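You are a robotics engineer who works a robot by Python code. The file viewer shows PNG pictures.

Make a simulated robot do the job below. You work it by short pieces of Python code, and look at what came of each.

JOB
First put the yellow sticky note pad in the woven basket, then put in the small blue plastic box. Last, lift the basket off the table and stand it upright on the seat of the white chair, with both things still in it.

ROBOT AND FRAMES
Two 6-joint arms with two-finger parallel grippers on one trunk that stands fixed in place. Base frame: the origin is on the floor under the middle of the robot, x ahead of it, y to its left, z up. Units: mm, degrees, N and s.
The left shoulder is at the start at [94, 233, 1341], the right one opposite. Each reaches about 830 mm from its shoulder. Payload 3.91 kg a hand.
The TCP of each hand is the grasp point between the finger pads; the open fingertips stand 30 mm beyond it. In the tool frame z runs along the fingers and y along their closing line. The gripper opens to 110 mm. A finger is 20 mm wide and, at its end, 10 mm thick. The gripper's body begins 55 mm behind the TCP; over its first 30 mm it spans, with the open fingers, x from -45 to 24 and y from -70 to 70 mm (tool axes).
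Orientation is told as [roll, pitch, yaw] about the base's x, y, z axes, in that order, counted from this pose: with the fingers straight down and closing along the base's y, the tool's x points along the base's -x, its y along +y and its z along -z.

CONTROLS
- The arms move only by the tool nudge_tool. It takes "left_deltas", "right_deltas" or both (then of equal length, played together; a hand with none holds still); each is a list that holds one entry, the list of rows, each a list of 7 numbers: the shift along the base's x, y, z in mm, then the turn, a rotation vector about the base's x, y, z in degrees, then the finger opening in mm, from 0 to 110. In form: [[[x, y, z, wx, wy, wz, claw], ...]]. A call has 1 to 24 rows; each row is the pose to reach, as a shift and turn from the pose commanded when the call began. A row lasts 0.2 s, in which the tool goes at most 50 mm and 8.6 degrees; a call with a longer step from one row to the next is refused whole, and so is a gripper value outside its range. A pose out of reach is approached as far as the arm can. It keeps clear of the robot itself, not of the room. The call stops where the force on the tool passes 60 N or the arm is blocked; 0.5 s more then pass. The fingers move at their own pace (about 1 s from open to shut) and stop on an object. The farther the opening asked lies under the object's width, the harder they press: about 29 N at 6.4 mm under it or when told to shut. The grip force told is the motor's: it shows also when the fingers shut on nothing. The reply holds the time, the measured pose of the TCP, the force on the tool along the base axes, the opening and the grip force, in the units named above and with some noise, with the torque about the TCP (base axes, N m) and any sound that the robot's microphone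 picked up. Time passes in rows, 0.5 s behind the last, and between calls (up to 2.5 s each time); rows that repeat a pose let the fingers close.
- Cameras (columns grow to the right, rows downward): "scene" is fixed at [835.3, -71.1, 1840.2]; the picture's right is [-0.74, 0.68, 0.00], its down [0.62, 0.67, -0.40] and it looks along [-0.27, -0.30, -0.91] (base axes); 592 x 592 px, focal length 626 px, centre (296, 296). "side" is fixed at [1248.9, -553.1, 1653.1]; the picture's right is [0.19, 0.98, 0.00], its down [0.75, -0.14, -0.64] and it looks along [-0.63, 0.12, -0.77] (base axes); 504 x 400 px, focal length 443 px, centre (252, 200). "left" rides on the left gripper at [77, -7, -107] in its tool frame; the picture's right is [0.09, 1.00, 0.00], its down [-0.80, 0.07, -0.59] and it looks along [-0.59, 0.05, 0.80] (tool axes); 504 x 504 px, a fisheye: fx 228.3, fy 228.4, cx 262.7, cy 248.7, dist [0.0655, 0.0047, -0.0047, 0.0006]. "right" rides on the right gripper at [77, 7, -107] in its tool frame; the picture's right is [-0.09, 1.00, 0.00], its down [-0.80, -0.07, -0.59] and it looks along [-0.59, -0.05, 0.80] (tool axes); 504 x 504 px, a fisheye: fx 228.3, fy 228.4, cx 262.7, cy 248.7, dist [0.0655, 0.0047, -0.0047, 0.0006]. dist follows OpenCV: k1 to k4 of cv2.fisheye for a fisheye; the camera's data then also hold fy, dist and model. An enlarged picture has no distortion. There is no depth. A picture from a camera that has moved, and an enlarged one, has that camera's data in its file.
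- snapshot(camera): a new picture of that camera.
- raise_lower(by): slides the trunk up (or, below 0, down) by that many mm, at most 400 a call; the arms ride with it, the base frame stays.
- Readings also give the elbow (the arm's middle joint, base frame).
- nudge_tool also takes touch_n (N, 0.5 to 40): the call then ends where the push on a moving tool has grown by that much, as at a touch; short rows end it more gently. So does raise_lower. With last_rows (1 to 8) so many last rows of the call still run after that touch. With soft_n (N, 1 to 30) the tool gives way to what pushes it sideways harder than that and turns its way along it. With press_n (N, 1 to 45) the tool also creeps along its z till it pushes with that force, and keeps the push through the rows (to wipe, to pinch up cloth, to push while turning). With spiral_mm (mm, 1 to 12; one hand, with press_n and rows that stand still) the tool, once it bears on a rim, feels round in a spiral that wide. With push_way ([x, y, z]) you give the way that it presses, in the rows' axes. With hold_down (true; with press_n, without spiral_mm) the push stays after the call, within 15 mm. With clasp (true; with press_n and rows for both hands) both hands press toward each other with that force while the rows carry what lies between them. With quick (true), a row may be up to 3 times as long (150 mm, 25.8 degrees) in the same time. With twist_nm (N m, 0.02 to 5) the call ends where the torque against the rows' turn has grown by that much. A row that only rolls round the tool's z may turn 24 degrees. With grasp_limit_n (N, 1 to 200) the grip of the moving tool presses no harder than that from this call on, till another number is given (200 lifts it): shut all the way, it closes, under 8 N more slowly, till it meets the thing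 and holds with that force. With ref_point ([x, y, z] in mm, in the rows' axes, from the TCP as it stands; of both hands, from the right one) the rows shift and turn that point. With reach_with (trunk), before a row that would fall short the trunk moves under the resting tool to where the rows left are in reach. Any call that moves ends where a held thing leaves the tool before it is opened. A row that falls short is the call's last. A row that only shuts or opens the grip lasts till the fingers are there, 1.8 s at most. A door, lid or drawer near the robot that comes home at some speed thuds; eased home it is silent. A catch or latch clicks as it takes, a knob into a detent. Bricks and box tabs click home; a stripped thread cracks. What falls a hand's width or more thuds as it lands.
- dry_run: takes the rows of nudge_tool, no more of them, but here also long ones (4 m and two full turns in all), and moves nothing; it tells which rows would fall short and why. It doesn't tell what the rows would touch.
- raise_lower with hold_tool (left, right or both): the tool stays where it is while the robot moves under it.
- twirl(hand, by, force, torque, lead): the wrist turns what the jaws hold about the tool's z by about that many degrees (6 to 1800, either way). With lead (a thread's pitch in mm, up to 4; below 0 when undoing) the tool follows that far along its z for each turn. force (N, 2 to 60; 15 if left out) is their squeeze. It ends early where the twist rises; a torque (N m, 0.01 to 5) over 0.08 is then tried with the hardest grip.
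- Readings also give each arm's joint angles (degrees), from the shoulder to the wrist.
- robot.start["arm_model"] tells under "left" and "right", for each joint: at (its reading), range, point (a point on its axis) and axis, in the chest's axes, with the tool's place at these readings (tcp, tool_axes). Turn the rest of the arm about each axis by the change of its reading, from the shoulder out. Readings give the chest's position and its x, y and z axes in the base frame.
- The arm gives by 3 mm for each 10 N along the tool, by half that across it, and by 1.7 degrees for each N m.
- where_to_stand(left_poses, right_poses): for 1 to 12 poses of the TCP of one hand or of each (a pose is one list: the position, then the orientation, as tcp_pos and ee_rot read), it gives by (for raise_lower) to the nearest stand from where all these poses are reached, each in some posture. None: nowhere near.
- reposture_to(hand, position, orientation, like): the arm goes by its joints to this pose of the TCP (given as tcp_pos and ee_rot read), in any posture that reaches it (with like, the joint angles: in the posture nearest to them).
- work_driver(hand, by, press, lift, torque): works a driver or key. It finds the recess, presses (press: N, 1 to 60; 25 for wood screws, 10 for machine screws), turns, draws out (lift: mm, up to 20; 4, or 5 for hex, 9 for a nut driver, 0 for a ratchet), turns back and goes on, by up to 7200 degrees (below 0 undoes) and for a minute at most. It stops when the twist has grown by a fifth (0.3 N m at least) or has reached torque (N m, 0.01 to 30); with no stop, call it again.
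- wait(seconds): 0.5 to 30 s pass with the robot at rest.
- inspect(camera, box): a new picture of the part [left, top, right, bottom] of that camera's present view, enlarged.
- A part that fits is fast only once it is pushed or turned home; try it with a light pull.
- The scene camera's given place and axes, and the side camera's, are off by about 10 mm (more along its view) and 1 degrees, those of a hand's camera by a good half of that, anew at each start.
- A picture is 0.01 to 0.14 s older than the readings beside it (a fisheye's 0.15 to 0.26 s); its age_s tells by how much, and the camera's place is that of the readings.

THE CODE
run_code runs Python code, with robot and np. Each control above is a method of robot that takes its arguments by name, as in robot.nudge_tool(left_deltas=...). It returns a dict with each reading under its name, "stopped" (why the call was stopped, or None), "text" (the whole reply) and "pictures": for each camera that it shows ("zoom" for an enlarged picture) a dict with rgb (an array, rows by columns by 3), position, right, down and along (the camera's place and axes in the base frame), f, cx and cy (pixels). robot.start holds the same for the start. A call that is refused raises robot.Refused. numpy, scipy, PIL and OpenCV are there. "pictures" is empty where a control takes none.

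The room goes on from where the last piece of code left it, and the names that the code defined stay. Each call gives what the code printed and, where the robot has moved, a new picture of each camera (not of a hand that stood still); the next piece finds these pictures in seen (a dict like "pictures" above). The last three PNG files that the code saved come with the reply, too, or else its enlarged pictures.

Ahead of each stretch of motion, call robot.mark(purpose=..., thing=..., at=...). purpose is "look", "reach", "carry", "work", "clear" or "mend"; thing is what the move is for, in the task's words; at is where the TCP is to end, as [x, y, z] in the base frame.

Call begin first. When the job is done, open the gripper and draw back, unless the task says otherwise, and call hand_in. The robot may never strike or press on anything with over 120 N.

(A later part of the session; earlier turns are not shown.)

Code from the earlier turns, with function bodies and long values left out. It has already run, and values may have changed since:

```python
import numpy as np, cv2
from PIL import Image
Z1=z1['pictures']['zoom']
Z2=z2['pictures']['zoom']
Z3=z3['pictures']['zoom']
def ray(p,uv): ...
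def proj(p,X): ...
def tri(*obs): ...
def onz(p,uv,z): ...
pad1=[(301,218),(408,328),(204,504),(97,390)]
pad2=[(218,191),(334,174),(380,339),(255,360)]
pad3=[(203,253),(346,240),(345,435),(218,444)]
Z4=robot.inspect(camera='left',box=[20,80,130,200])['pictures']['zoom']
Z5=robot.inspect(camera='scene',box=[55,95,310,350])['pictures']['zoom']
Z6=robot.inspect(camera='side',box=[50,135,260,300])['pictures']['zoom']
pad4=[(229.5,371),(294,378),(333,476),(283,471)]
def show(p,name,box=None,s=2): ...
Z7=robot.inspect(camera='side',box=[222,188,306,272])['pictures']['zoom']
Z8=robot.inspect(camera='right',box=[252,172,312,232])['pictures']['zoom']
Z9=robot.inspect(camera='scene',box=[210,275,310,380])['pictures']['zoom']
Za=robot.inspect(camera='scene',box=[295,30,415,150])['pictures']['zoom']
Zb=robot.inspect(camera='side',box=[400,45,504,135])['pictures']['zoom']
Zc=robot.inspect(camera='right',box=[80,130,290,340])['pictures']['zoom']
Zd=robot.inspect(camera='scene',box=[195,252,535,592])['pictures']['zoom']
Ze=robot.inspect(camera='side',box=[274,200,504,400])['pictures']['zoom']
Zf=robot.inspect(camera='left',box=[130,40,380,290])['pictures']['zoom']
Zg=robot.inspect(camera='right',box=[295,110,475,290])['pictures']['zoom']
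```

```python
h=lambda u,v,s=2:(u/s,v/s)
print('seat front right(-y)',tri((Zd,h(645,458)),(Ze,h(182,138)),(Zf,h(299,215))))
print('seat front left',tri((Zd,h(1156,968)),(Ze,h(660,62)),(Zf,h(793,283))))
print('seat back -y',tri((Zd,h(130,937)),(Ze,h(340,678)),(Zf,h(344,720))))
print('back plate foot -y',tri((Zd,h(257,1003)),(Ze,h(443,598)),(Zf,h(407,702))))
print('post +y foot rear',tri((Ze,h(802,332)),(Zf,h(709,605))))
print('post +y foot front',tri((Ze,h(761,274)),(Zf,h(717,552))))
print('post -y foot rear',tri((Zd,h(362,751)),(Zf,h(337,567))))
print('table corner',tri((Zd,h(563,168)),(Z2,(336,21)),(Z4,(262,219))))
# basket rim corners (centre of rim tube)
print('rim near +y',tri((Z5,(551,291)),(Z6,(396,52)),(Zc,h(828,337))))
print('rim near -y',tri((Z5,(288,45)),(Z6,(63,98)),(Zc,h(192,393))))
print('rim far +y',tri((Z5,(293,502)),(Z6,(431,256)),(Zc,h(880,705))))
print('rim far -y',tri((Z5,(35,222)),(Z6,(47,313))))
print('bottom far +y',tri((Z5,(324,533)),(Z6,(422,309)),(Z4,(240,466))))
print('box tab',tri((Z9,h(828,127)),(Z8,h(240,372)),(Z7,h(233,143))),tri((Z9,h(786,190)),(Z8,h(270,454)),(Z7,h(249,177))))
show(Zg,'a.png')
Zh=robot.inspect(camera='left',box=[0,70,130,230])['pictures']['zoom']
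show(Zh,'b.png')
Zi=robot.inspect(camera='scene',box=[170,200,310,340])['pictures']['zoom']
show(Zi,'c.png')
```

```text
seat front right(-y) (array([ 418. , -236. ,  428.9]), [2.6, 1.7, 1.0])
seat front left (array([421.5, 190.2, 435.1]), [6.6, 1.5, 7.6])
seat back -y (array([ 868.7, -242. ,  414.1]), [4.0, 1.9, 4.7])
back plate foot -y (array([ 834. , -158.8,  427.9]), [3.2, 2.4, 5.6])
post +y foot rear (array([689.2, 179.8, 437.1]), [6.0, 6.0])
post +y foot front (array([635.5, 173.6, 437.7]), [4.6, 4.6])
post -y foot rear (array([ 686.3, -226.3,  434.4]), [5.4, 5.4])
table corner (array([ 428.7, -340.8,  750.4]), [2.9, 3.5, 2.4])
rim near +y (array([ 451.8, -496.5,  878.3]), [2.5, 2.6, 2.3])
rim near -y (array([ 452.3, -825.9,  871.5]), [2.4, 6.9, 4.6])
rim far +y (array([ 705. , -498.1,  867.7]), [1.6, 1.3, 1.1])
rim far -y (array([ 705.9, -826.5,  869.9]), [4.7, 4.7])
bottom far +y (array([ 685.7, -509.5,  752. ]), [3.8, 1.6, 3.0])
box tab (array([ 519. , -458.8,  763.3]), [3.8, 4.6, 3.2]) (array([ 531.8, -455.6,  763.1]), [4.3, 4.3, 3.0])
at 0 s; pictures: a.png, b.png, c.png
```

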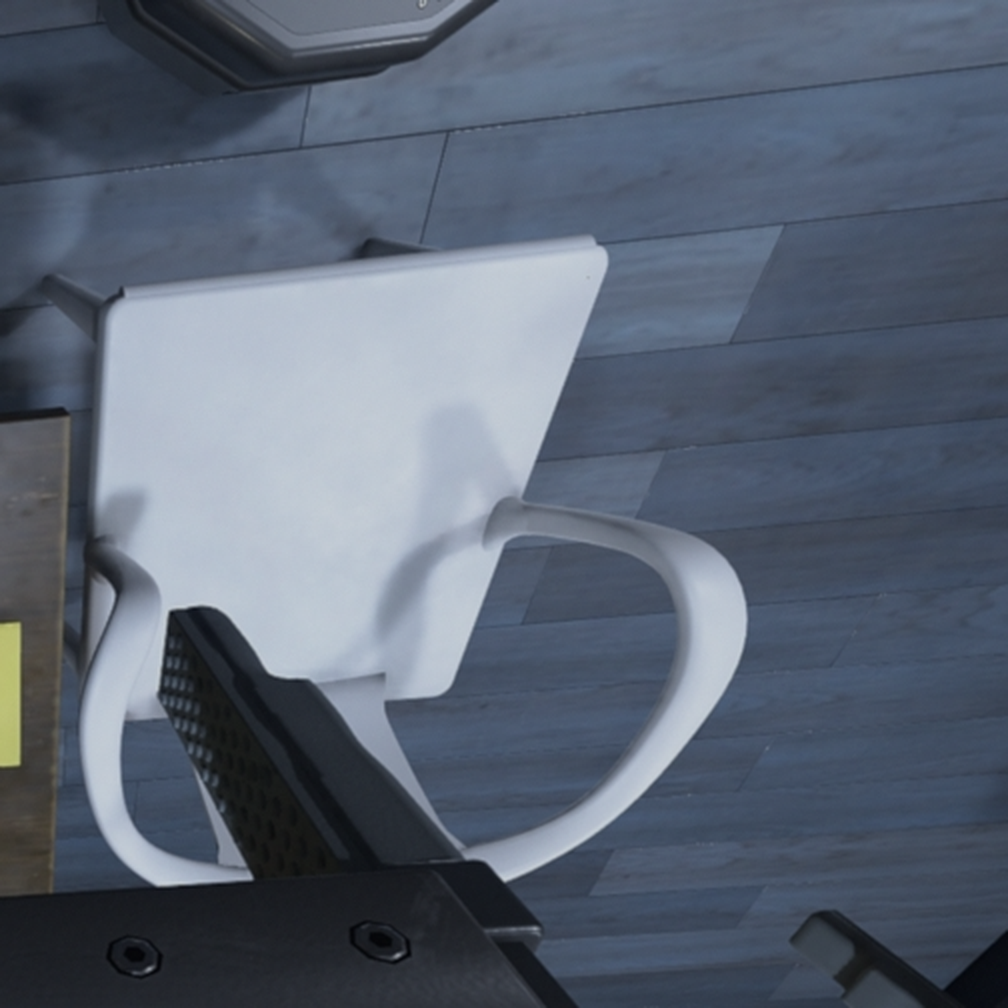

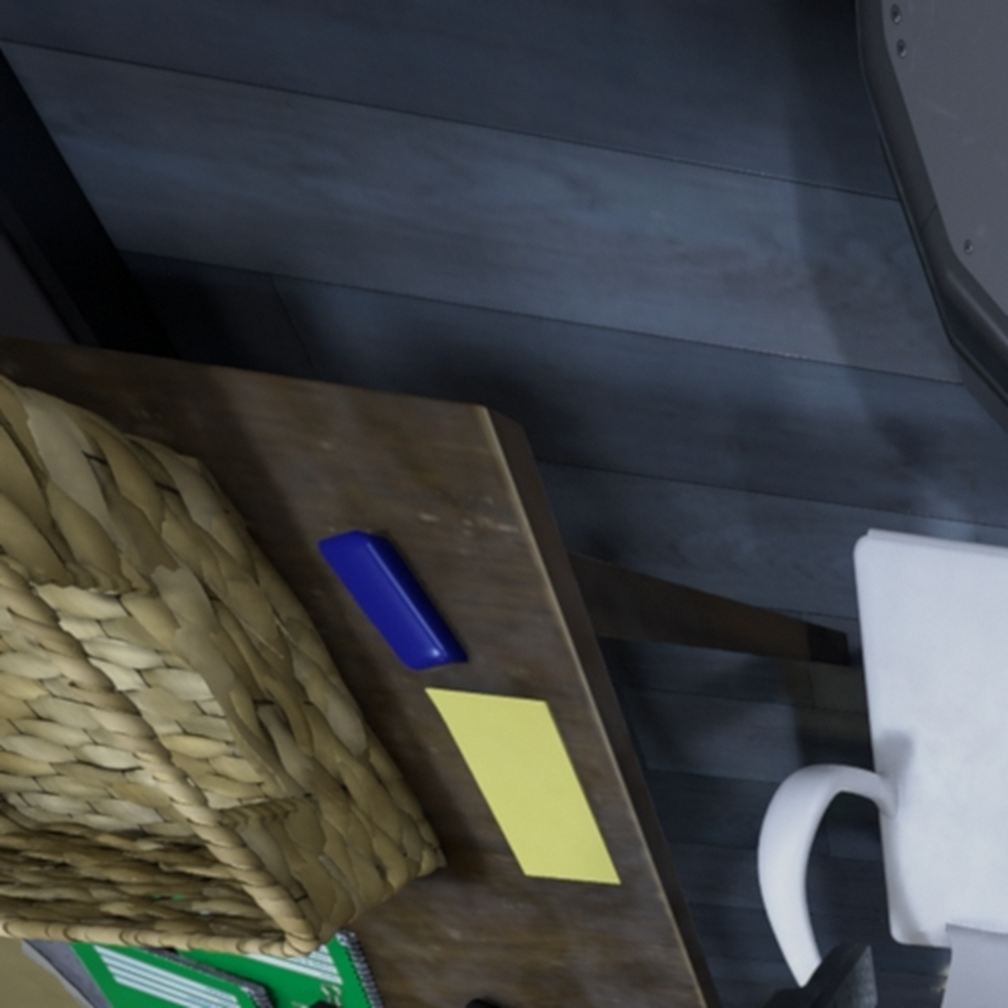

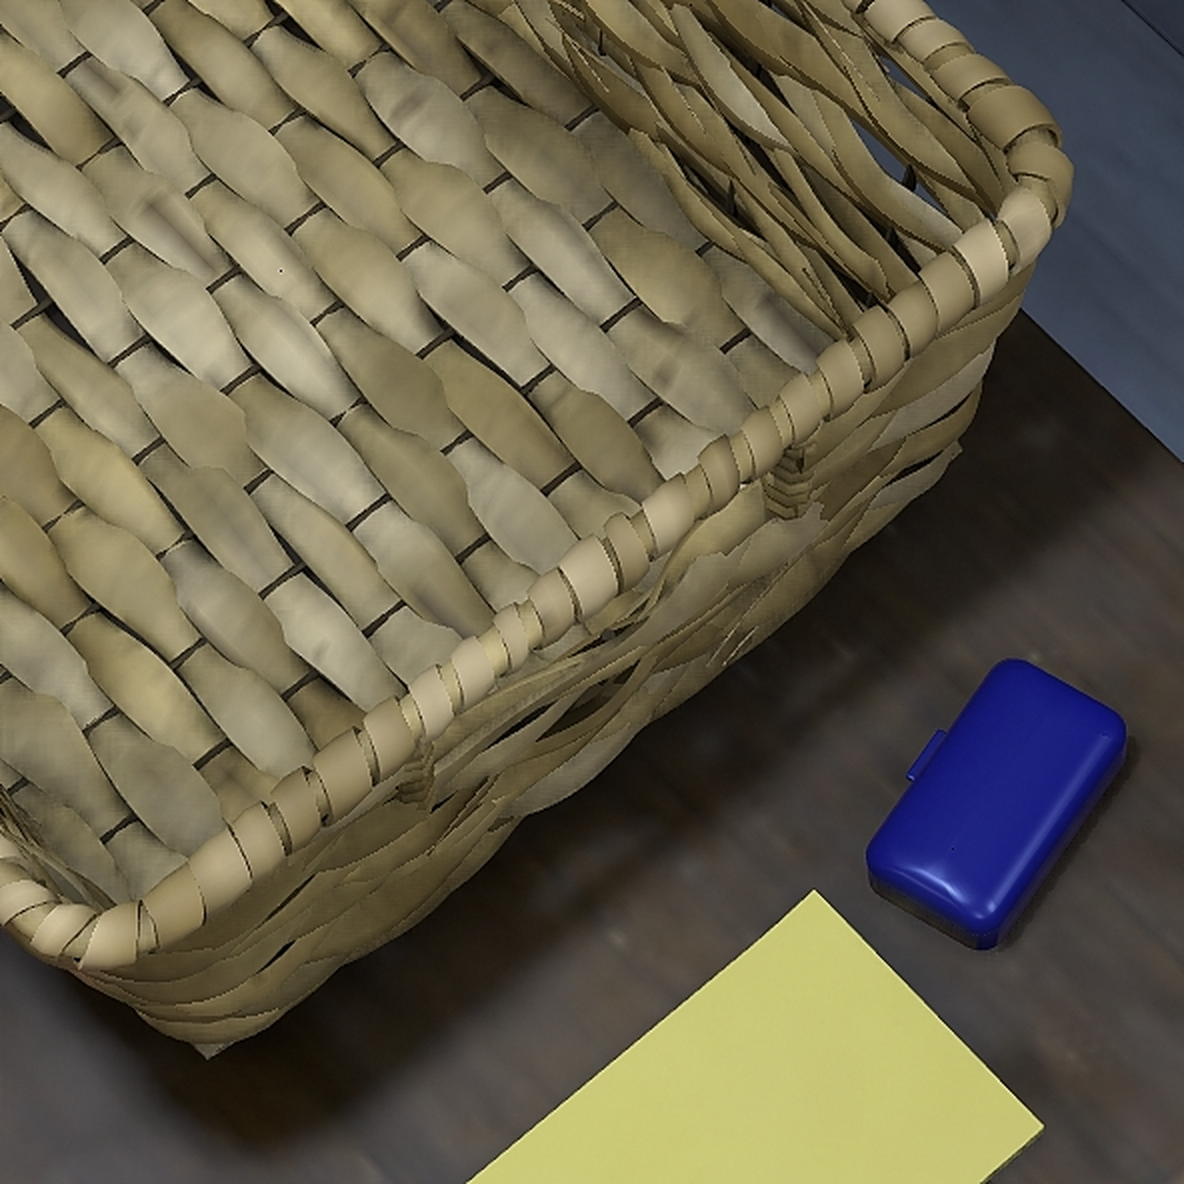

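```python
from scipy.spatial.transform import Rotation as Rot
from scipy.optimize import least_squares
AM=robot.start['arm_model']
R0=np.diag([-1.,1,-1])
def Rof(rpy): return Rot.from_euler('xyz',rpy,degrees=True).as_matrix()@R0
def rpyof(R): return Rot.from_matrix(R@R0.T).as_euler('xyz',degrees=True)
def fk(q,hand='right'):
    m=AM[hand];R=np.eye(3);t=np.zeros(3);pts=[]
    for i in range(7):
        p=np.array(m['point'][i]);a=np.array(m['axis'][i])
        pts.append(R@p+t)
        if np.linalg.norm(a)<.5: continue
        Ri=Rot.from_rotvec(a/np.linalg.norm(a)*np.radians(q[i]-m['at'][i])).as_matrix()
        t=R@(p-Ri@p)+t;R=R@Ri
    return R@np.array(m['tcp'])+t,R@np.array(m['tool_axes']).T,np.array(pts)
CH=np.array(robot.start['chest position']);CA=np.array(robot.start['chest axes']).T
def ik(pos,R,dz=0,q0=None,hand='right'):
    m=AM[hand];idx=[0,1,3,4,5,6];q0=np.array(m['at'] if q0 is None else q0,float)
    ch=CH+[0,0,dz-5]
    lo=np.array([m['range'][i][0] for i in idx]);hi=np.array([m['range'][i][1] for i in idx])
    def f(x):
        q=np.zeros(7);q[idx]=x;p,Rr,_=fk(q,hand)
        return np.r_[CA@p+ch-pos,300*Rot.from_matrix(CA@Rr@R.T).as_rotvec()]
    s=least_squares(f,np.clip(q0[idx],lo+.01,hi-.01),bounds=(lo,hi))
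    q=np.zeros(7);q[idx]=s.x;pts=fk(q,hand)[2]@CA.T+ch
    return q.round(1),round(float(np.linalg.norm(s.fun)),1),pts[3].round(),pts[5].round()
def Rz(a): return Rot.from_euler('z',a,degrees=True).as_matrix()
def Ry(a): return Rot.from_euler('y',a,degrees=True).as_matrix()
def Rx(a): return Rot.from_euler('x',a,degrees=True).as_matrix()
poses={'pad':([625,-414,779],Rof([0,0,0])),'padup':([610,-420,935],Rof([0,0,0])),'padover':([565,-600,935],Rof([0,0,0])),'padin':([565,-600,792],Rof([0,0,0])),
'box':([522,-438,782],Rof([0,-15,-76])),'boxup':([522,-438,945],Rof([0,-15,-76])),'boxover':([540,-690,945],Rof([0,-15,-76])),'boxin':([540,-690,795],Rof([0,-15,-76])),
'bask':([455,-662,835],Ry(-10)@Rof([0,0,-90])),'baskup':([455,-662,900],Ry(-10)@Rof([0,0,-90])),'baskmid':([455,-340,900],Ry(-10)@Rof([0,0,-90])),'baskover':([455,-24,900],Ry(-10)@Rof([0,0,-90]))}
for dz in [-100,-150,-200,-250]:
    print(dz);q=None
    for k,(p,R) in poses.items():
        r=ik(np.array(p,float),R,dz,q);q=r[0];print('  ',k,*r)
for dz in [-200,-250,-300,-400,-500]:
    print(dz,ik(np.array([465,-24,520.]),poses['bask'][1],dz,q))
print(Rof([0,-15,-76]))
```

```text
-100
   pad [ 43.9  24.8   0.   36.2  21.9 -83.  -10.6] 0.0 [ 346. -354. 1023.] [ 625. -414.  969.]
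   padup [  42.9   32.6    0.    65.7   29.3 -110.8   -2.6] 0.0 [ 334. -397. 1038.] [ 610. -420. 1125.]
   padover [ 43.2  49.4   0.   44.8  38.  -99.1 -22.7] 0.0 [ 303. -477. 1094.] [ 565. -600. 1125.]
   padin [ 50.8  41.1   0.    7.1  31.9 -69.6 -35.7] 5.9 [ 349. -432. 1098.] [ 560. -596.  984.]
   box [ 55.1  24.    0.    2.    7.1 -64.1  64.6] 106.7 [ 389. -335. 1075.] [ 619. -425.  921.]
   boxup [ 70.9  30.4   0.    2.    6.3 -86.2  59.4] 157.3 [ 422. -349. 1176.] [ 682. -452. 1099.]
   boxover [ 63.6  52.1   0.    2.   19.  -71.4  35.4] 30.5 [ 353. -466. 1189.] [ 554. -666. 1126.]
   boxin [ 47.4  45.1   0.    7.1  25.6 -57.2  39.7] 6.9 [ 328. -454. 1096.] [ 523. -637.  981.]
   bask [ 46.   53.5   0.    2.   49.9 -69.2  34.7] 52.5 [ 302. -491. 1120.] [ 457. -710. 1007.]
   baskup [ 52.1  57.4   0.    2.   45.7 -77.1  35.5] 69.5 [ 309. -500. 1158.] [ 470. -727. 1073.]
   baskmid [ 64.4  26.    0.    2.   24.  -84.6  70.4] 228.8 [ 414. -334. 1130.] [ 667. -423. 1017.]
   baskover [ 75.4 -21.1   0.    2.   -2.5 -83.3 125.4] 193.6 [ 379.  -48. 1140.] [ 605.   97. 1031.]
-150
   pad [ 42.5  26.8   0.   47.9  23.4 -93.1  -7.8] 0.0 [ 338. -366.  971.] [ 625. -414.  969.]
   padup [  46.3   34.8    0.    67.2   31.6 -115.    -1.7] 9.0 [ 344. -405. 1009.] [ 612. -424. 1120.]
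   padover [  45.6   52.     0.    48.7   39.2 -105.4  -21.2] 0.0 [ 305. -485. 1063.] [ 565. -600. 1125.]
   padin [ 44.2  44.    0.   28.2  34.2 -84.  -28.7] 0.0 [ 319. -452. 1029.] [ 565. -600.  982.]
   box [  20.9   28.7    0.    85.4   13.8 -102.8   75.2] 0.0 [ 227. -395.  901.] [ 510. -390.  966.]
   boxup [  27.3   43.4    0.    98.1   33.  -115.    81.8] 41.3 [ 247. -464.  968.] [ 496. -418. 1110.]
   boxover [ 41.4  57.7   0.   48.9  32.8 -94.7  49.5] 0.0 [ 275. -511. 1071.] [ 528. -642. 1129.]
   boxin [ 40.6  48.3   0.   27.5  27.8 -71.9  45.1] 0.0 [ 296. -475. 1031.] [ 528. -642.  979.]
   bask [ 13.   63.2   0.   63.4  64.4 -80.7  69.4] 0.0 [ 156. -545. 1032.] [ 422. -662. 1022.]
   baskup [ 13.3  69.9   0.   68.8  70.  -85.6  73.4] 0.0 [ 150. -561. 1069.] [ 422. -662. 1087.]
   baskmid [  15.7   37.8    0.   118.8   44.1 -115.   113.5] 16.1 [ 191. -445.  920.] [ 415. -354. 1081.]
   baskover [  25.8  -23.     0.   102.7  -19.  -115.    93.4] 77.4 [228. -89. 894.] [ 471.  -76. 1053.]
-200
   pad [  43.3   28.9    0.    55.6   25.2 -101.3   -5.7] 0.0 [ 339. -377.  930.] [ 625. -414.  969.]
   padup [  50.6   36.9    0.    64.7   33.4 -115.    -2.4] 34.7 [ 357. -411.  985.] [ 619. -436. 1107.]
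   padover [  49.4   54.1    0.    50.3   39.5 -111.   -20.7] 0.0 [ 311. -490. 1036.] [ 565. -600. 1125.]
   padin [ 42.5  47.    0.   39.3  36.5 -93.  -24.8] 0.0 [ 306. -468.  983.] [ 565. -600.  982.]
   box [  23.2   31.8    0.    90.9   17.3 -110.5   76.6] 0.0 [ 238. -411.  867.] [ 510. -390.  966.]
   boxup [  28.3   51.3    0.   101.9   44.1 -115.    86.4] 60.6 [ 239. -497.  954.] [ 478. -433. 1107.]
   boxover [  45.3   60.1    0.    50.4   32.7 -100.3   48.7] 0.0 [ 281. -516. 1043.] [ 528. -642. 1129.]
   boxin [ 38.4  51.7   0.   38.9  30.1 -81.3  47.9] 0.0 [ 280. -491.  986.] [ 528. -642.  979.]
   bask [ 13.1  68.4   0.   67.8  68.7 -84.5  72.6] 0.0 [ 151. -558. 1010.] [ 422. -662. 1022.]
   baskup [ 14.9  74.8   0.   71.   74.  -89.3  75.4] 0.0 [ 149. -570. 1048.] [ 422. -662. 1087.]
   baskmid [  19.1   46.5    0.   121.8   56.4 -115.   121.2] 27.7 [ 202. -483.  911.] [ 408. -365. 1080.]
   baskover [  29.2  -23.     0.   103.9  -19.2 -115.    93.9] 101.5 [242. -87. 853.] [ 473.  -73. 1029.]
-250
   pad [  45.3   31.     0.    60.7   27.1 -108.4   -3.9] 0.0 [ 346. -386.  894.] [ 625. -414.  969.]
   padup [  57.7   37.9    0.    57.7   32.2 -115.    -5.2] 58.1 [ 377. -407.  972.] [ 636. -445. 1099.]
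   padover [  55.    55.6    0.    48.7   37.9 -115.   -22. ] 4.8 [ 322. -490. 1013.] [ 566. -603. 1123.]
   padin [  43.5   49.8    0.    45.5   38.3 -100.1  -22.4] 0.0 [ 303. -479.  947.] [ 565. -600.  982.]
   box [  25.7   35.7    0.    94.5   22.2 -115.    78.3] 10.2 [ 248. -429.  836.] [ 508. -396.  960.]
   boxup [  29.9   59.6    0.   105.3   55.3 -115.    91.4] 75.7 [ 229. -526.  945.] [ 457. -443. 1107.]
   boxover [  50.7   61.8    0.    49.9   31.1 -105.2   46.9] 0.0 [ 290. -517. 1019.] [ 528. -642. 1129.]
   boxin [ 39.   54.9   0.   45.3  31.8 -88.5  49.2] 0.0 [ 275. -503.  951.] [ 528. -642.  979.]
   bask [ 14.3  73.4   0.   70.5  72.9 -88.1  74.8] 0.0 [ 149. -568.  990.] [ 422. -662. 1022.]
   baskup [ 18.   78.9   0.   71.7  77.1 -93.6  76.4] 0.0 [ 152. -575. 1026.] [ 422. -662. 1087.]
   baskmid [  23.8   54.4    0.   123.7   67.6 -115.   127.9] 34.9 [ 214. -512.  906.] [ 400. -371. 1080.]
   baskover [  33.3  -23.     0.   104.2  -19.6 -115.    94.8] 128.3 [260. -84. 815.] [ 476.  -67. 1008.]
-200 (array([ 14.4, -21.3,   0. ,  55.4, -24.4, -61.9, 107.1]), 0.0, array([ 175., -105.,  817.]), array([432., -24., 707.]))
-250 (array([ 12.1, -23. ,   0. ,  67.6, -23.8, -71.6, 101.9]), 9.3, array([163., -96., 767.]), array([439., -31., 704.]))
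-300 (array([ 12.9, -23. ,   0. ,  76.5, -21.4, -81.4,  98.2]), 26.4, array([166., -95., 718.]), array([452., -46., 700.]))
-400 (array([  18. ,  -23. ,    0. ,   91.2,  -19.2, -101.5,   94.6]), 48.7, array([191., -93., 627.]), array([471., -66., 701.]))
-500 (array([  25.6,  -23. ,    0. ,  100.1,  -19.3, -115. ,   94.1]), 59.7, array([227., -89., 543.]), array([477., -71., 691.]))
[[-2.33678607e-01  9.70295726e-01  6.26139940e-02]
 [ 9.37233701e-01  2.41921896e-01 -2.51131013e-01]
 [-2.58819045e-01 -2.77555756e-17 -9.65925826e-01]]
at 0 s; pictures: none, as the robot has not moved
```

```python
Zj=robot.inspect(camera='side',box=[170,0,270,80])['pictures']['zoom']
Zk=robot.inspect(camera='side',box=[260,125,400,236])['pictures']['zoom']
Zl=robot.inspect(camera='right',box=[295,0,430,135])['pictures']['zoom']
show(Zj,'a.png');show(Zk,'b.png');show(Zl,'c.png')
```

```text
at 0 s; pictures: a.png, b.png, c.png
```

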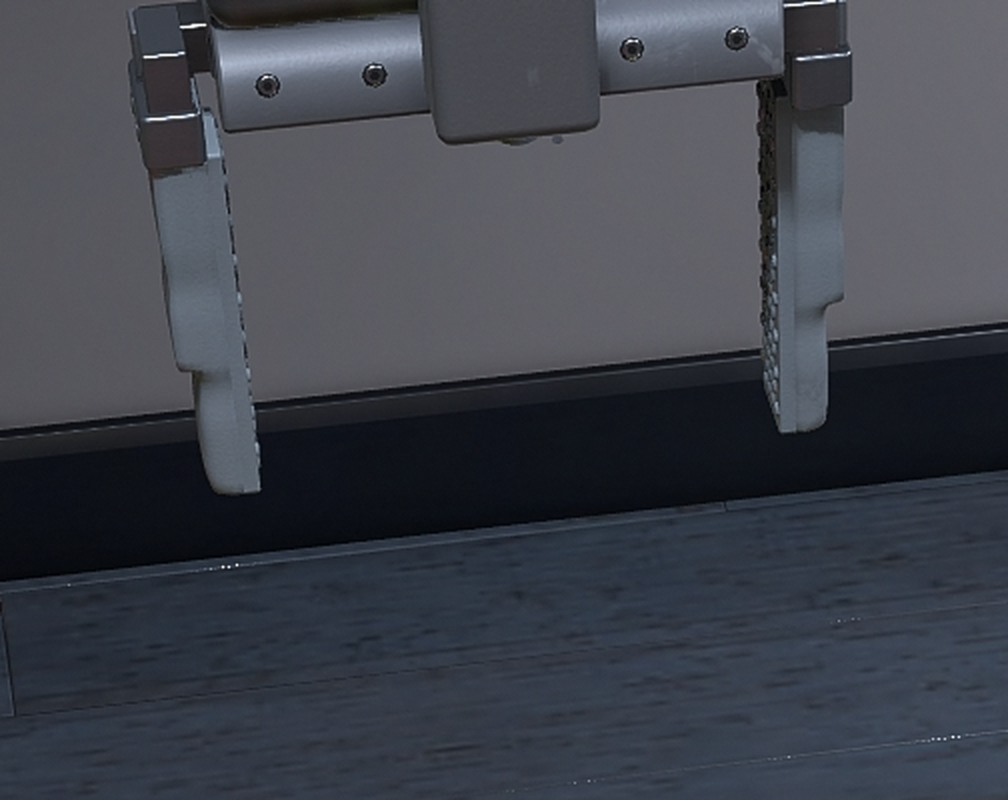

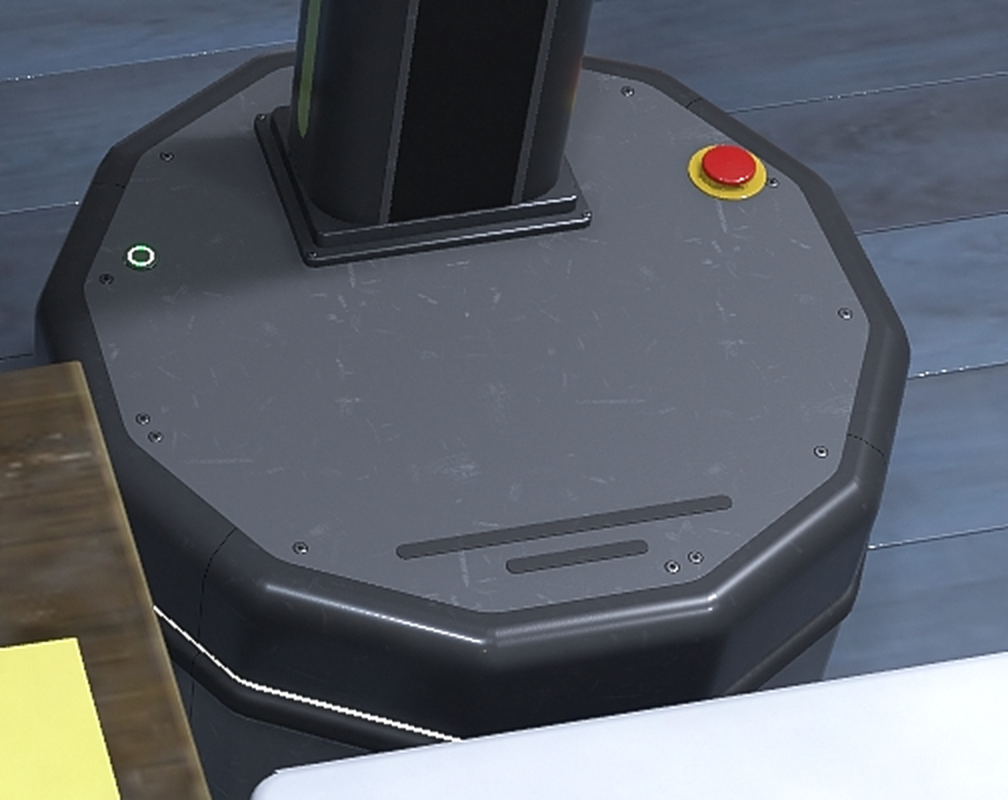

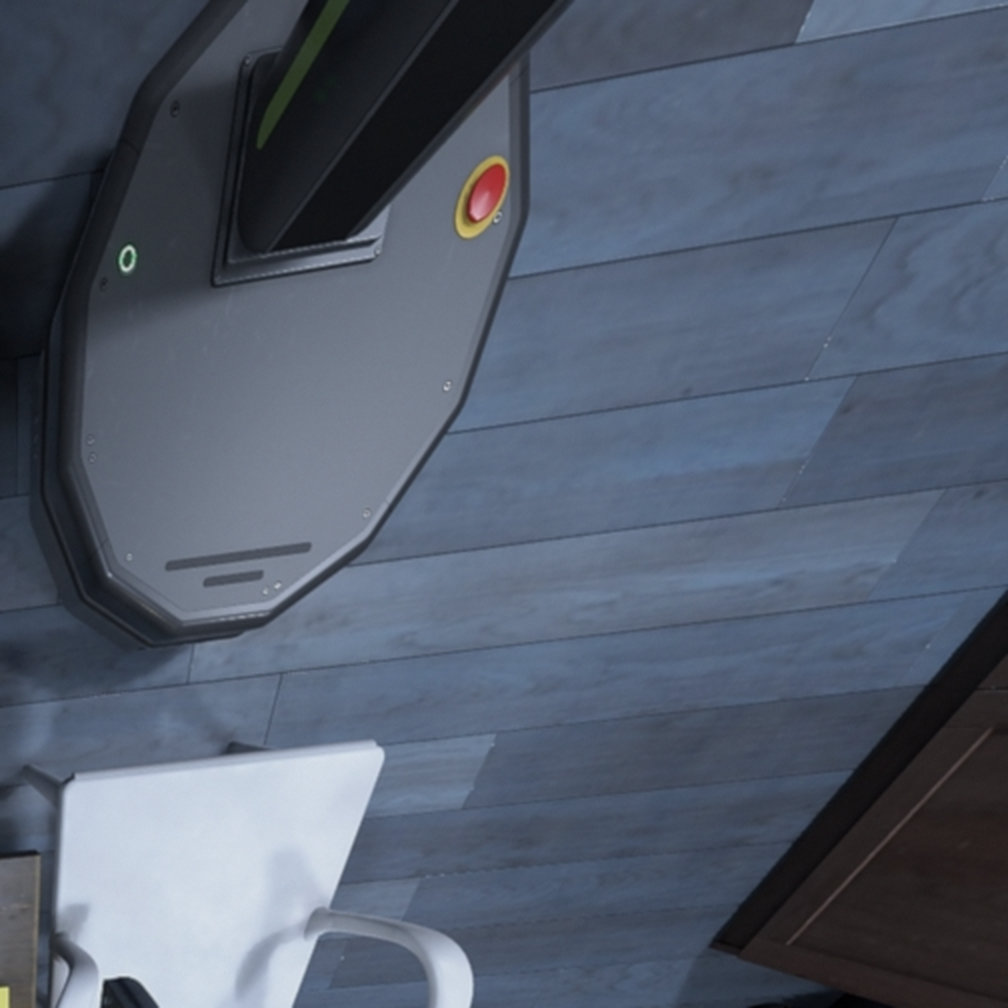

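```python
S0=robot.start
def tp(r,hand,v): return np.array(r[hand+'_tcp_pos'])+Rof(r[hand+'_ee_rot'])@np.array(v,float)
cams=['scene','side','right','left']
def corr(p,c):
    # c: rotvec(deg) and shift(mm) in the camera's own axes
    M=np.array([p['right'],p['down'],p['along']]).T
    M2=M@Rot.from_rotvec(np.radians(c[:3])).as_matrix()
    q=dict(p);q['right'],q['down'],q['along']=M2.T;q['position']=np.array(p['position'])+M@c[3:]
    return q
known=[('scene',Za,h(138,508,1.5),S0,'right',(-1,-55)),('scene',Za,h(210,455,1.5),S0,'right',(1,-55)),('scene',Za,h(547,851,1.5),S0,'right',(-1,55)),
('side',Zb,h(679,586),S0,'left',(1,55)),('side',Zb,h(719,635),S0,'left',(-1,55)),('side',Zb,h(277,697),S0,'left',(-1,-55)),
('side',Zj,h(260,491),S0,'right',(-1,-55)),('side',Zj,h(780,432),S0,'right',(-1,55)),
('right',Zc,h(590,459),S0,'right',(1,-55)),('right',Zc,h(621,541),S0,'right',(-1,-55)),('right',Zg,h(171,611),S0,'right',(1,55)),('right',Zg,h(158,692),S0,'right',(-1,55)),
('left',Zf,h(309,731),S0,'left',(1,-55)),('left',Zf,h(318,804),S0,'left',(-1,-55)),('left',Zf,h(779,773),S0,'left',(1,55)),('left',Zf,h(756,838),S0,'left',(-1,55))]
free={}
for i in range(4): free['pad%d'%i]=[('scene',Z1,pad1[i]),('side',Z2,pad2[i]),('right',Z3,pad3[i]),('left',Z4,pad4[i])]
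free['tab0']=[('scene',Z9,h(828,127)),('right',Z8,h(240,372)),('side',Z7,h(233,143))]
free['tab1']=[('scene',Z9,h(786,190)),('right',Z8,h(270,454)),('side',Z7,h(249,177))]
free['led']=[('scene',Zd,h(1122,149)),('side',Zk,h(140,256)),('right',Zl,h(128,259))]
free['s1']=[('scene',Zd,h(987,227)),('side',Zk,h(142,419)),('right',Zl,h(91,440)),('left',Zh,h(896,13))]
free['s2']=[('scene',Zd,h(978,243)),('side',Zk,h(155,437)),('right',Zl,h(92,457)),('left',Zh,h(902,48))]
free['s3']=[('scene',Zd,h(955,379)),('side',Zk,h(300,548)),('right',Zl,h(129,557))]
free['s4']=[('side',Zk,h(845,313)),('right',Zl,h(447,385))]
free['plate']=[('scene',Zd,h(257,1003)),('side',Ze,h(443,598)),('left',Zf,h(407,702))]
free['plate2']=[('right',Zg,h(385,673)),('left',Zf,h(624,723))]
free['seatc1']=[('scene',Zd,h(668,453)),('right',Zg,h(123,287)),('left',Zf,h(307,196))]
free['seatc2']=[('scene',Zd,h(1159,937)),('right',Zg,h(592,236)),('left',Zf,h(789,264))]
free['post+r']=[('side',Ze,h(802,332)),('left',Zf,h(709,605)),('right',Zg,h(487,548))]
def BA():
    names=list(free);X0=np.concatenate([tri(*[(p,uv) for c,p,uv in free[n]])[0] for n in names])
    def res(x,verbose=False):
        C={c:x[6*i:6*i+6] for i,c in enumerate(cams)};w=x[24];out=[]
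        for c in cams:
            s=[.7,.7,.7,7,7,12] if c in('scene','side') else [.4,.4,.4,4,4,6]
            out+=list(C[c]/s)
        out.append((w-10)/1.)
        def e(c,p,uv,X,sm):
            o,d=ray(corr(p,C[c]),uv);v=X-o;L=v@d;r=v-L*d
            return r/np.hypot(sm,L*0.0007)
        for c,p,uv,r,hand,(sx,y) in known:
            r_=e(c,p,uv,tp(r,hand,[sx*w,y,30]),.7);out+=list(r_)
            if verbose: print(c,hand,sx,y,r_.round(1))
        for j,n in enumerate(names):
            for c,p,uv in free[n]:
                r_=e(c,p,uv,x[25+3*j:28+3*j],.3);out+=list(r_)
                if verbose and np.linalg.norm(r_)>1.5: print(n,c,r_.round(1))
        return np.array(out)
    s=least_squares(res,np.r_[np.zeros(24),10,X0],loss='soft_l1');res(s.x,True)
    C={c:s.x[6*i:6*i+6] for i,c in enumerate(cams)}
    for c in C: print(c,C[c].round(2))
    print('w',s.x[24])
    PT={n:s.x[25+3*j:28+3*j] for j,n in enumerate(names)}
    for n in PT: print(n,PT[n].round(1))
    return C,PT
C,PT=BA()
```

```text
scene right -1 -55 [-0.1  0.2 -0. ]
scene right 1 -55 [ 0.1  0.1 -0.1]
scene right -1 55 [-0.  -0.7  0.3]
side left 1 55 [-0.3 -0.3 -0. ]
side left -1 55 [-0.2 -0.5 -0.2]
side left -1 -55 [0.3 1.3 0.7]
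side right -1 -55 [-0.3  0.2  0.5]
side right -1 55 [-0.3 -1.   0.2]
right right 1 -55 [-0.3  0.7 -0.4]
right right -1 -55 [ 0.1  0.3 -0.1]
right right 1 55 [-0.5 -0.6 -0.4]
right right -1 55 [ 0.7 -0.   0.4]
left left 1 -55 [0.5 0.5 0. ]
left left -1 -55 [-0.2  0.6 -0.3]
left left 1 55 [ 0.2 -0.4 -0.1]
left left -1 55 [ 0.2 -0.5 -0.1]
pad1 left [ 0.2 -1.2  1. ]
scene [ 0.03 -0.44  0.34  2.93 -0.87 10.1 ]
side [-0.48 -0.06  0.29 -5.93  3.46 12.82]
right [ 0.02 -0.43  0.35  1.53 -0.96 -1.45]
left [ 0.09  0.2  -0.41 -2.2  -0.15  3.36]
w 9.412345179682394
pad0 [ 566.  -457.   744.1]
pad1 [ 566.1 -381.4  742.1]
pad2 [ 692.4 -382.   743.5]
pad3 [ 692.4 -457.5  742.5]
tab0 [ 521.4 -465.1  752. ]
tab1 [ 534.5 -461.8  752.3]
led [ -73.4 -185.3  263.1]
s1 [  53.3 -213.5  261.7]
s2 [  67.2 -209.9  259.5]
s3 [ 164.4 -149.7  260.2]
s4 [ 52.3 215.5 260.5]
plate [ 839.1 -167.2  411.5]
plate2 [839.8 106.4 413.3]
seatc1 [ 403.1 -239.9  397.6]
seatc2 [404.3 180.6 397.1]
post+r [691.4 179.6 408. ]
at 0 s; pictures: none, as the robot has not moved
```

```python
def T(*obs): return tri(*[(corr(p,C[c]),uv) for c,p,uv in obs])
print('floor',T(('left',Zf,h(632,213)),('right',Zg,h(302,147))),T(('left',Zf,h(762,236)),('right',Zg,h(447,133))))
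print('rim near +y',T(('scene',Z5,(551,291)),('side',Z6,(396,52)),('right',Zc,h(828,337))))
print('rim near -y',T(('scene',Z5,(288,45)),('side',Z6,(63,98)),('right',Zc,h(192,393))))
print('rim far +y',T(('scene',Z5,(293,502)),('side',Z6,(431,256)),('right',Zc,h(880,705))))
print('rim far -y',T(('scene',Z5,(35,222)),('side',Z6,(47,313))))
print('table corner',T(('scene',Zd,h(563,168)),('side',Z2,(336,21)),('left',Z4,(262,219))))
for uv in [(103,170),(116,260),(123,340),(135,400),(143,490)]:
    print('rim outer',onz(corr(Z3,C['right']),uv,866))
# gripper body size
def tool(r,hand,X): return (Rof(r[hand+'_ee_rot']).T@(np.array(X)-r[hand+'_tcp_pos'])).round(1)
print('rail corner',tool(S0,'right',T(('scene',Za,h(536,575,1.5)),('side',Zj,h(783,76)))[0]))
def draw(p,c,pts,name,s=2,lines=()):
    im=cv2.resize(p['rgb'].astype(np.uint8),None,fx=s,fy=s,interpolation=cv2.INTER_CUBIC).copy();q=corr(p,C[c])
    f=lambda X:tuple(int(round(v)) for v in proj(q,X)*s)
    for X in pts: cv2.circle(im,f(X),3,(255,0,0),-1)
    for L in lines:
        for a,b in zip(L[:-1],L[1:]): cv2.line(im,f(a),f(b),(255,0,0),1,cv2.LINE_AA)
    Image.fromarray(im).save(name)
sq=lambda x0,x1,y,z:[tp(S0,'right',v) for v in [(x0,-y,z),(x1,-y,z),(x1,y,z),(x0,y,z),(x0,-y,z)]]
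draw(Za,'scene',[],'a.png',1.5,[sq(-24,24,57,-55),sq(-28,28,57,-118)])
print(robot.dry_run(right_deltas=[[[242,45,-200,0,0,0,92],[242,42,-387,0,0,0,92]]])['text'])
```

```text
floor (array([314.9,  68.9,   1.6]), [0.4, 0.4]) (array([319.2, 243.7,   3.3]), [0.4, 0.4])
rim near +y (array([ 453.5, -502.2,  866.1]), [3.2, 1.7, 2.0])
rim near -y (array([ 451.4, -834.7,  860.7]), [0.4, 2.4, 2.1])
rim far +y (array([ 708.1, -504.6,  861.3]), [1.7, 1.8, 1.8])
rim far -y (array([ 706.2, -834. ,  861.9]), [1.9, 1.9])
table corner (array([ 430.7, -350.2,  737. ]), [0.8, 0.4, 0.6])
rim outer [ 467.3 -491.5  866. ]
rim outer [ 505.6 -491.2  866. ]
rim outer [ 543.1 -492.9  866. ]
rim outer [ 574.2 -491.3  866. ]
rim outer [ 625.2 -493.3  866. ]
rail corner [-23.   55.  -54.8]
right hand would fall short: row 1, 2 (row 1: joint 5 at its end (1 is at the shoulder); short by 258.0 mm and 0.0 degrees; the last pose is in reach with the trunk moved by -200.0 mm; with reach_with the robot looks for a place from which the rows are in reach)
at 0 s; pictures: scene, side, a.png
```

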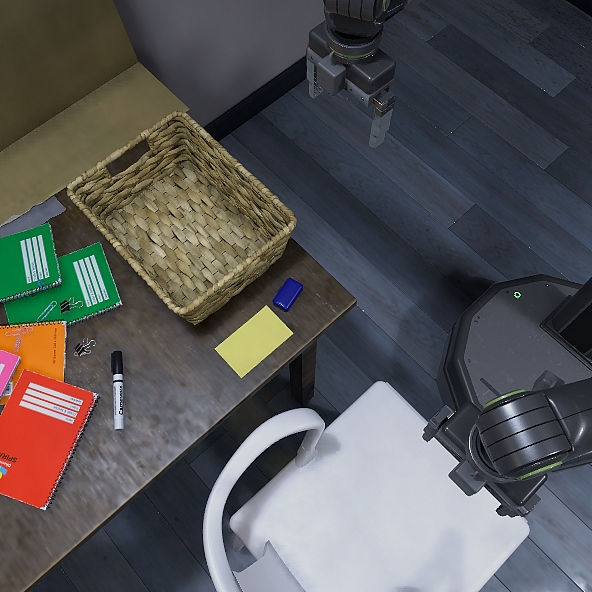

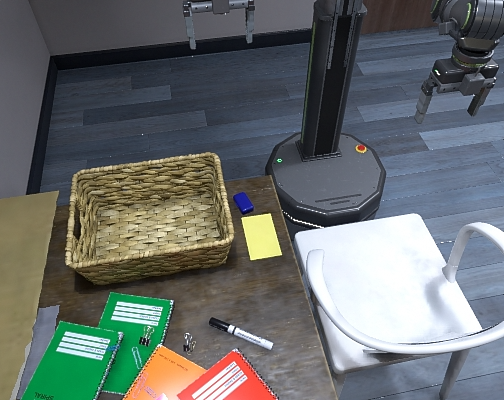

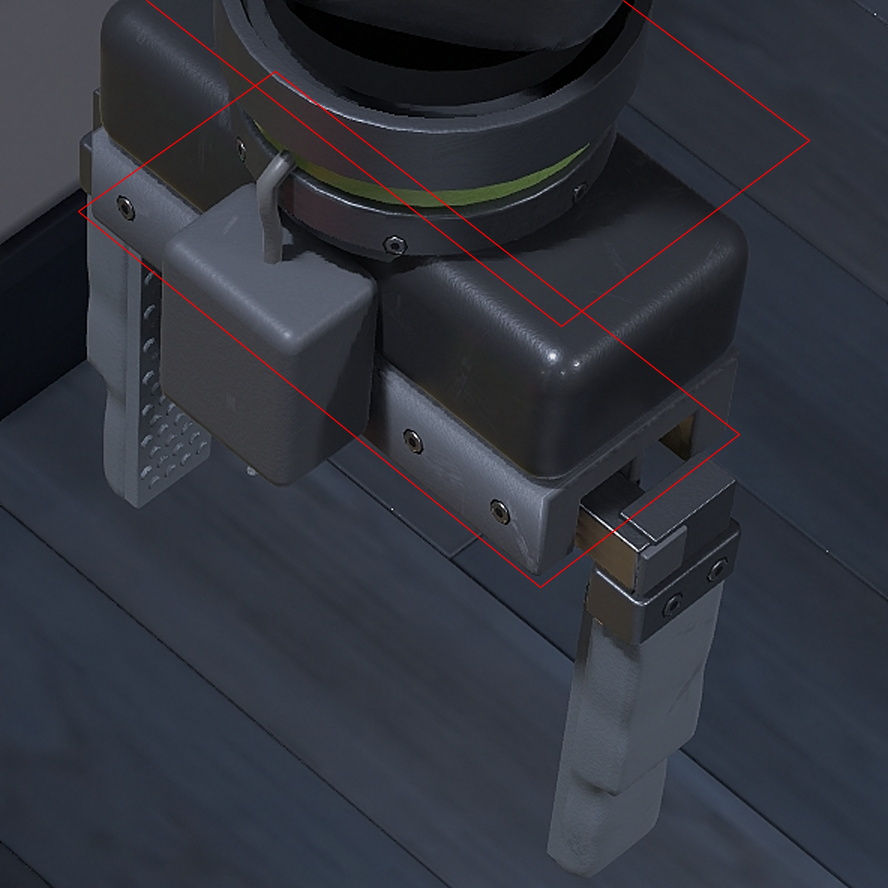

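```python
from scipy.interpolate import PchipInterpolator
from scipy.spatial.transform import Slerp
def path(wps,step=40,astep=7,n=None,ease=True):
    # wps: list of (pos,R,claw), first is the present pose; smooth curve through them
    P=np.array([w[0] for w in wps],float);Ra=wps[0][1]
    V=np.array([Rot.from_matrix(w[1]@Ra.T).as_rotvec(degrees=True) for w in wps]);G=np.array([w[2] for w in wps],float)
    d=np.maximum(np.linalg.norm(np.diff(P,axis=0),axis=1)/step,np.linalg.norm(np.diff(V,axis=0),axis=1)/astep)+1e-3
    s=np.r_[0,np.cumsum(d)];F=PchipInterpolator(s,np.c_[P,V,G])
    ss=np.linspace(0,s[-1],600);Y=F(ss)
    dd=np.maximum(np.linalg.norm(np.diff(Y[:,:3],axis=0),axis=1)/step,np.linalg.norm(np.diff(Y[:,3:6],axis=0),axis=1)/astep)+1e-7
    L=np.r_[0,np.cumsum(dd)]
    if n is None: n=int(np.ceil(L[-1]+(1.7 if ease else 0)))
    w=np.ones(n)
    if ease and n>=4: w[0]=.4;w[1]=.8;w[-1]=.35;w[-2]=.75
    u=np.interp(np.cumsum(w)/w.sum()*L[-1],L,ss);Y=F(u)
    return [(y[:3],Rot.from_rotvec(y[3:6],degrees=True).as_matrix()@Ra,float(np.clip(y[6],0,110))) for y in Y]
def rows(cur,ps): return [[[*map(float,p-cur[0]),*map(float,Rot.from_matrix(R@cur[1].T).as_rotvec(degrees=True)),float(g)] for p,R,g in ps]]
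def check(ps,dz,q=None,hand='right'):
    for p,R,g in ps:
        r=ik(np.array(p,float),R,dz,q,hand);q=r[0];print('  ',np.round(p),rpyof(R).round(),round(g),*r)
    return q
A=lambda *v:np.array(v,float)
Rd=Rof([0,0,0])
DZ=-130
cur=(A(387.1,-461.1,1156.7+DZ),Rd,110)
ps=path([cur,(A(560,-422,950),Rd,96),(A(629,-419,850),Rd,92)])
q=check(ps,DZ)
print('grasp');q=check([(A(629,-419,768),Rd,92)],DZ,q)
ps=path([(A(629,-419,770),Rd,0),(A(618,-421,880),Rd,0),(A(595,-460,930),Rd,0),(A(570,-570,930),Rd,0),(A(562,-606,880),Rd,0),(A(562,-608,783),Rd,0)])
q=check(ps,DZ,q)
```

```text
[ 402. -457. 1025.] [0. 0. 0.] 109 [  15.7   74.7    0.   113.7   82.7 -109.8   28.4] 0.0 [ 152. -570. 1119.] [ 402. -457. 1215.]
   [ 431. -449. 1018.] [0. 0. 0.] 106 [  20.5   67.1    0.   110.3   76.4 -115.    26.3] 7.5 [ 180. -552. 1083.] [ 424. -453. 1207.]
   [ 466. -439. 1006.] [0. 0. 0.] 103 [  23.    61.1    0.   106.1   69.9 -115.    22.5] 24.7 [ 200. -535. 1057.] [ 445. -455. 1191.]
   [ 500. -431.  990.] [0. 0. 0.] 100 [  26.1   54.     0.   100.1   61.5 -115.    17.2] 35.3 [ 225. -509. 1030.] [ 474. -453. 1170.]
   [ 532. -425.  971.] [0. 0. 0.] 98 [  30.7   46.2    0.    91.4   50.9 -115.    10.4] 35.9 [ 259. -474. 1009.] [ 514. -447. 1146.]
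   [ 563. -422.  948.] [0. 0. 0.] 96 [  36.3   39.2    0.    81.1   40.1 -115.     4. ] 23.5 [ 295. -438. 1002.] [ 558. -434. 1126.]
   [ 589. -420.  920.] [0. 0. 0.] 94 [  40.1   34.6    0.    73.2   32.7 -115.     0.3] 0.0 [ 319. -411. 1002.] [ 589. -420. 1110.]
   [ 610. -419.  888.] [0. 0. 0.] 93 [  42.    31.8    0.    64.4   28.5 -108.6   -3.2] 0.0 [ 331. -394. 1002.] [ 610. -419. 1078.]
   [ 623. -419.  862.] [0. 0. 0.] 92 [  43.5   30.     0.    57.1   26.1 -103.2   -5.5] 0.0 [ 339. -383. 1003.] [ 623. -419. 1052.]
   [ 629. -419.  850.] [0. 0. 0.] 92 [  44.3   29.2    0.    53.4   25.1 -100.5   -6.5] 0.0 [ 343. -378. 1005.] [ 629. -419. 1040.]
grasp
   [ 629. -419.  768.] [0. 0. 0.] 92 [ 44.5  25.9   0.   38.2  22.5 -85.8 -10.5] 0.0 [ 347. -359.  998.] [ 629. -419.  958.]
   [ 629. -419.  785.] [0. 0. 0.] 0 [ 43.9  26.6   0.   42.4  23.  -89.3  -9.5] 0.0 [ 344. -363.  997.] [ 629. -419.  975.]
   [ 627. -419.  815.] [0. 0. 0.] 0 [ 43.3  27.9   0.   48.9  24.  -95.1  -7.9] 0.0 [ 341. -371.  997.] [ 627. -419. 1005.]
   [ 623. -420.  852.] [0. 0. 0.] 0 [  43.1   29.7    0.    55.9   25.8 -101.6   -6. ] 0.0 [ 338. -381. 1001.] [ 623. -420. 1042.]
   [ 616. -422.  888.] [0. 0. 0.] 0 [  43.2   31.8    0.    61.9   28.  -107.6   -4.1] 0.0 [ 336. -393. 1007.] [ 616. -422. 1078.]
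   [ 605. -440.  918.] [0. 0. 0.] 0 [  43.    35.5    0.    65.8   31.6 -111.7   -3.6] 0.0 [ 330. -412. 1017.] [ 605. -440. 1108.]
   [ 591. -471.  930.] [0. 0. 0.] 0 [  42.    39.8    0.    66.3   35.1 -112.1   -5.1] 0.0 [ 319. -435. 1026.] [ 591. -471. 1120.]
   [ 583. -507.  930.] [0. 0. 0.] 0 [  41.4   43.6    0.    63.1   37.3 -109.8   -8.7] 0.0 [ 309. -453. 1036.] [ 583. -507. 1120.]
   [ 575. -544.  930.] [0. 0. 0.] 0 [  41.8   46.8    0.    58.1   38.7 -107.2  -13.2] 0.0 [ 304. -467. 1049.] [ 575. -544. 1120.]
   [ 568. -579.  927.] [0. 0. 0.] 0 [  42.6   49.3    0.    51.7   39.1 -103.9  -18.3] 0.0 [ 301. -477. 1062.] [ 568. -579. 1117.]
   [ 563. -601.  898.] [0. 0. 0.] 0 [ 42.6  49.3   0.   44.5  38.2 -98.2 -22.9] 0.0 [ 301. -477. 1061.] [ 563. -601. 1088.]
   [ 562. -607.  861.] [0. 0. 0.] 0 [ 42.7  47.5   0.   38.   36.7 -92.3 -25.8] 0.0 [ 306. -469. 1055.] [ 562. -607. 1051.]
   [ 562. -608.  824.] [0. 0. 0.] 0 [ 44.   45.3   0.   29.6  34.9 -85.6 -28.9] 0.0 [ 316. -458. 1053.] [ 562. -608. 1014.]
   [ 562. -608.  796.] [0. 0. 0.] 0 [ 47.4  43.6   0.   18.6  33.2 -78.4 -32.7] 0.0 [ 332. -447. 1061.] [ 562. -608.  986.]
   [ 562. -608.  783.] [0. 0. 0.] 0 [ 52.1  42.7   0.    7.1  31.7 -71.9 -36.5] 1.2 [ 350. -438. 1079.] [ 561. -607.  973.]
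at 0 s; pictures: none, as the robot has not moved
```

```python
def brief(r,hands=('right',)):
    print('t',r['t'],'stopped',r['stopped'],'chest',r['chest position'],r['trunk travel left (down, up)'])
    for hd in hands: print(' ',hd,*[ (k,r.get(hd+'_'+k)) for k in ['tcp_pos','ee_rot','ft_force','torque','grip_width','gripper_force','joint angles','elbow']])
    ex=[l for l in r['text'].split('\n') if not l.startswith(('left_','right_','t:','chest','trunk'))]
    if ex: print(ex)
DZ=-135
cur=(A(387.1,-461.1,1156.7+DZ),Rd,110)
ps=path([cur,(A(470,-430,962),Ry(-3)@Rd,102),(A(565,-415,905),Ry(-2)@Rd,94),(A(629,-418,835),Rd,92)])
q=check(ps,DZ)
robot.mark(purpose='reach',thing='yellow sticky note pad',at=[629,-419,770])
r=robot.raise_lower(by=DZ);brief(r,('right','left'))
print(robot.dry_run(right_deltas=rows(cur,ps))['text'])
```

```text
[ 398. -456. 1013.] [ 0. -1.  0.] 109 [  13.6   75.6    0.   114.9   82.6 -107.2   28.7] 0.0 [ 144. -572. 1117.] [ 396. -456. 1203.]
   [ 421. -446.  996.] [ 0. -2.  0.] 107 [  17.6   66.4    0.   112.8   74.4 -112.9   27.2] 0.0 [ 170. -552. 1070.] [ 415. -446. 1186.]
   [ 451. -435.  975.] [ 0. -3.  0.] 104 [  20.3   58.2    0.   109.1   65.7 -115.    23.4] 5.5 [ 193. -527. 1032.] [ 437. -439. 1164.]
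   [ 482. -427.  955.] [ 0. -3.  0.] 101 [  22.8   51.4    0.   103.6   57.5 -115.    18.1] 12.8 [ 214. -501. 1005.] [ 463. -436. 1141.]
   [ 514. -421.  937.] [ 0. -3.  0.] 98 [  26.8   44.6    0.    96.1   48.7 -115.    12.2] 15.2 [ 243. -470.  987.] [ 498. -430. 1120.]
   [ 547. -416.  918.] [ 0. -2.  0.] 95 [  31.8   38.4    0.    87.1   39.9 -115.     6.6] 8.2 [ 275. -438.  979.] [ 537. -421. 1104.]
   [ 577. -415.  895.] [ 0. -2.  0.] 93 [  35.9   34.2    0.    77.6   33.3 -112.7    1.9] 0.0 [ 300. -413.  980.] [ 571. -415. 1085.]
   [ 603. -416.  868.] [ 0. -1.  0.] 92 [  39.4   31.3    0.    66.7   28.7 -107.    -2.4] 0.0 [ 320. -394.  985.] [ 600. -416. 1058.]
   [ 621. -417.  846.] [ 0. -0.  0.] 92 [  42.4   29.5    0.    57.2   25.9 -101.8   -5.4] 0.0 [ 335. -381.  992.] [ 620. -417. 1036.]
   [ 629. -418.  835.] [0. 0. 0.] 92 [ 44.   28.7   0.   52.2  24.7 -99.   -6.8] 0.0 [ 343. -375.  998.] [ 629. -418. 1025.]
t 2.2 stopped None chest [4.5, -3.1, 1199.2] [-694.0, 246.0]
  right ('tcp_pos', [387.6, -461.6, 1023.4]) ('ee_rot', [0.1, 0.1, 0.0]) ('ft_force', [-0.3, 0.4, 0.5]) ('torque', [0.01, 0.0, 0.04]) ('grip_width', 109.8) ('gripper_force', 0.0) ('joint angles', [10.2, 81.8, 0.0, 116.5, 87.3, -102.3, 29.4]) ('elbow', [125.3, -580.3, 1156.1])
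  left ('tcp_pos', [601.3, -20.0, 925.0]) ('ee_rot', [0.0, 0.1, 0.1]) ('ft_force', [0.6, -0.9, 0.3]) ('torque', [-0.01, 0.01, 0.0]) ('grip_width', 109.9) ('gripper_force', 0.1) ('joint angles', [55.2, -17.4, 0.0, 62.4, -5.1, -115.2, 23.6]) ('elbow', [349.9, 95.7, 1012.0])
right hand would fall short: row 3, 4, 5, 6, 7 (row 3: joint 5 at its end (1 is at the shoulder); short by 10.0 mm and 0.0 degrees; another posture of the arm reaches the last pose; with reach_with the robot looks for a place from which the rows are in reach)
at 2 s; pictures: scene, right, left, side
```

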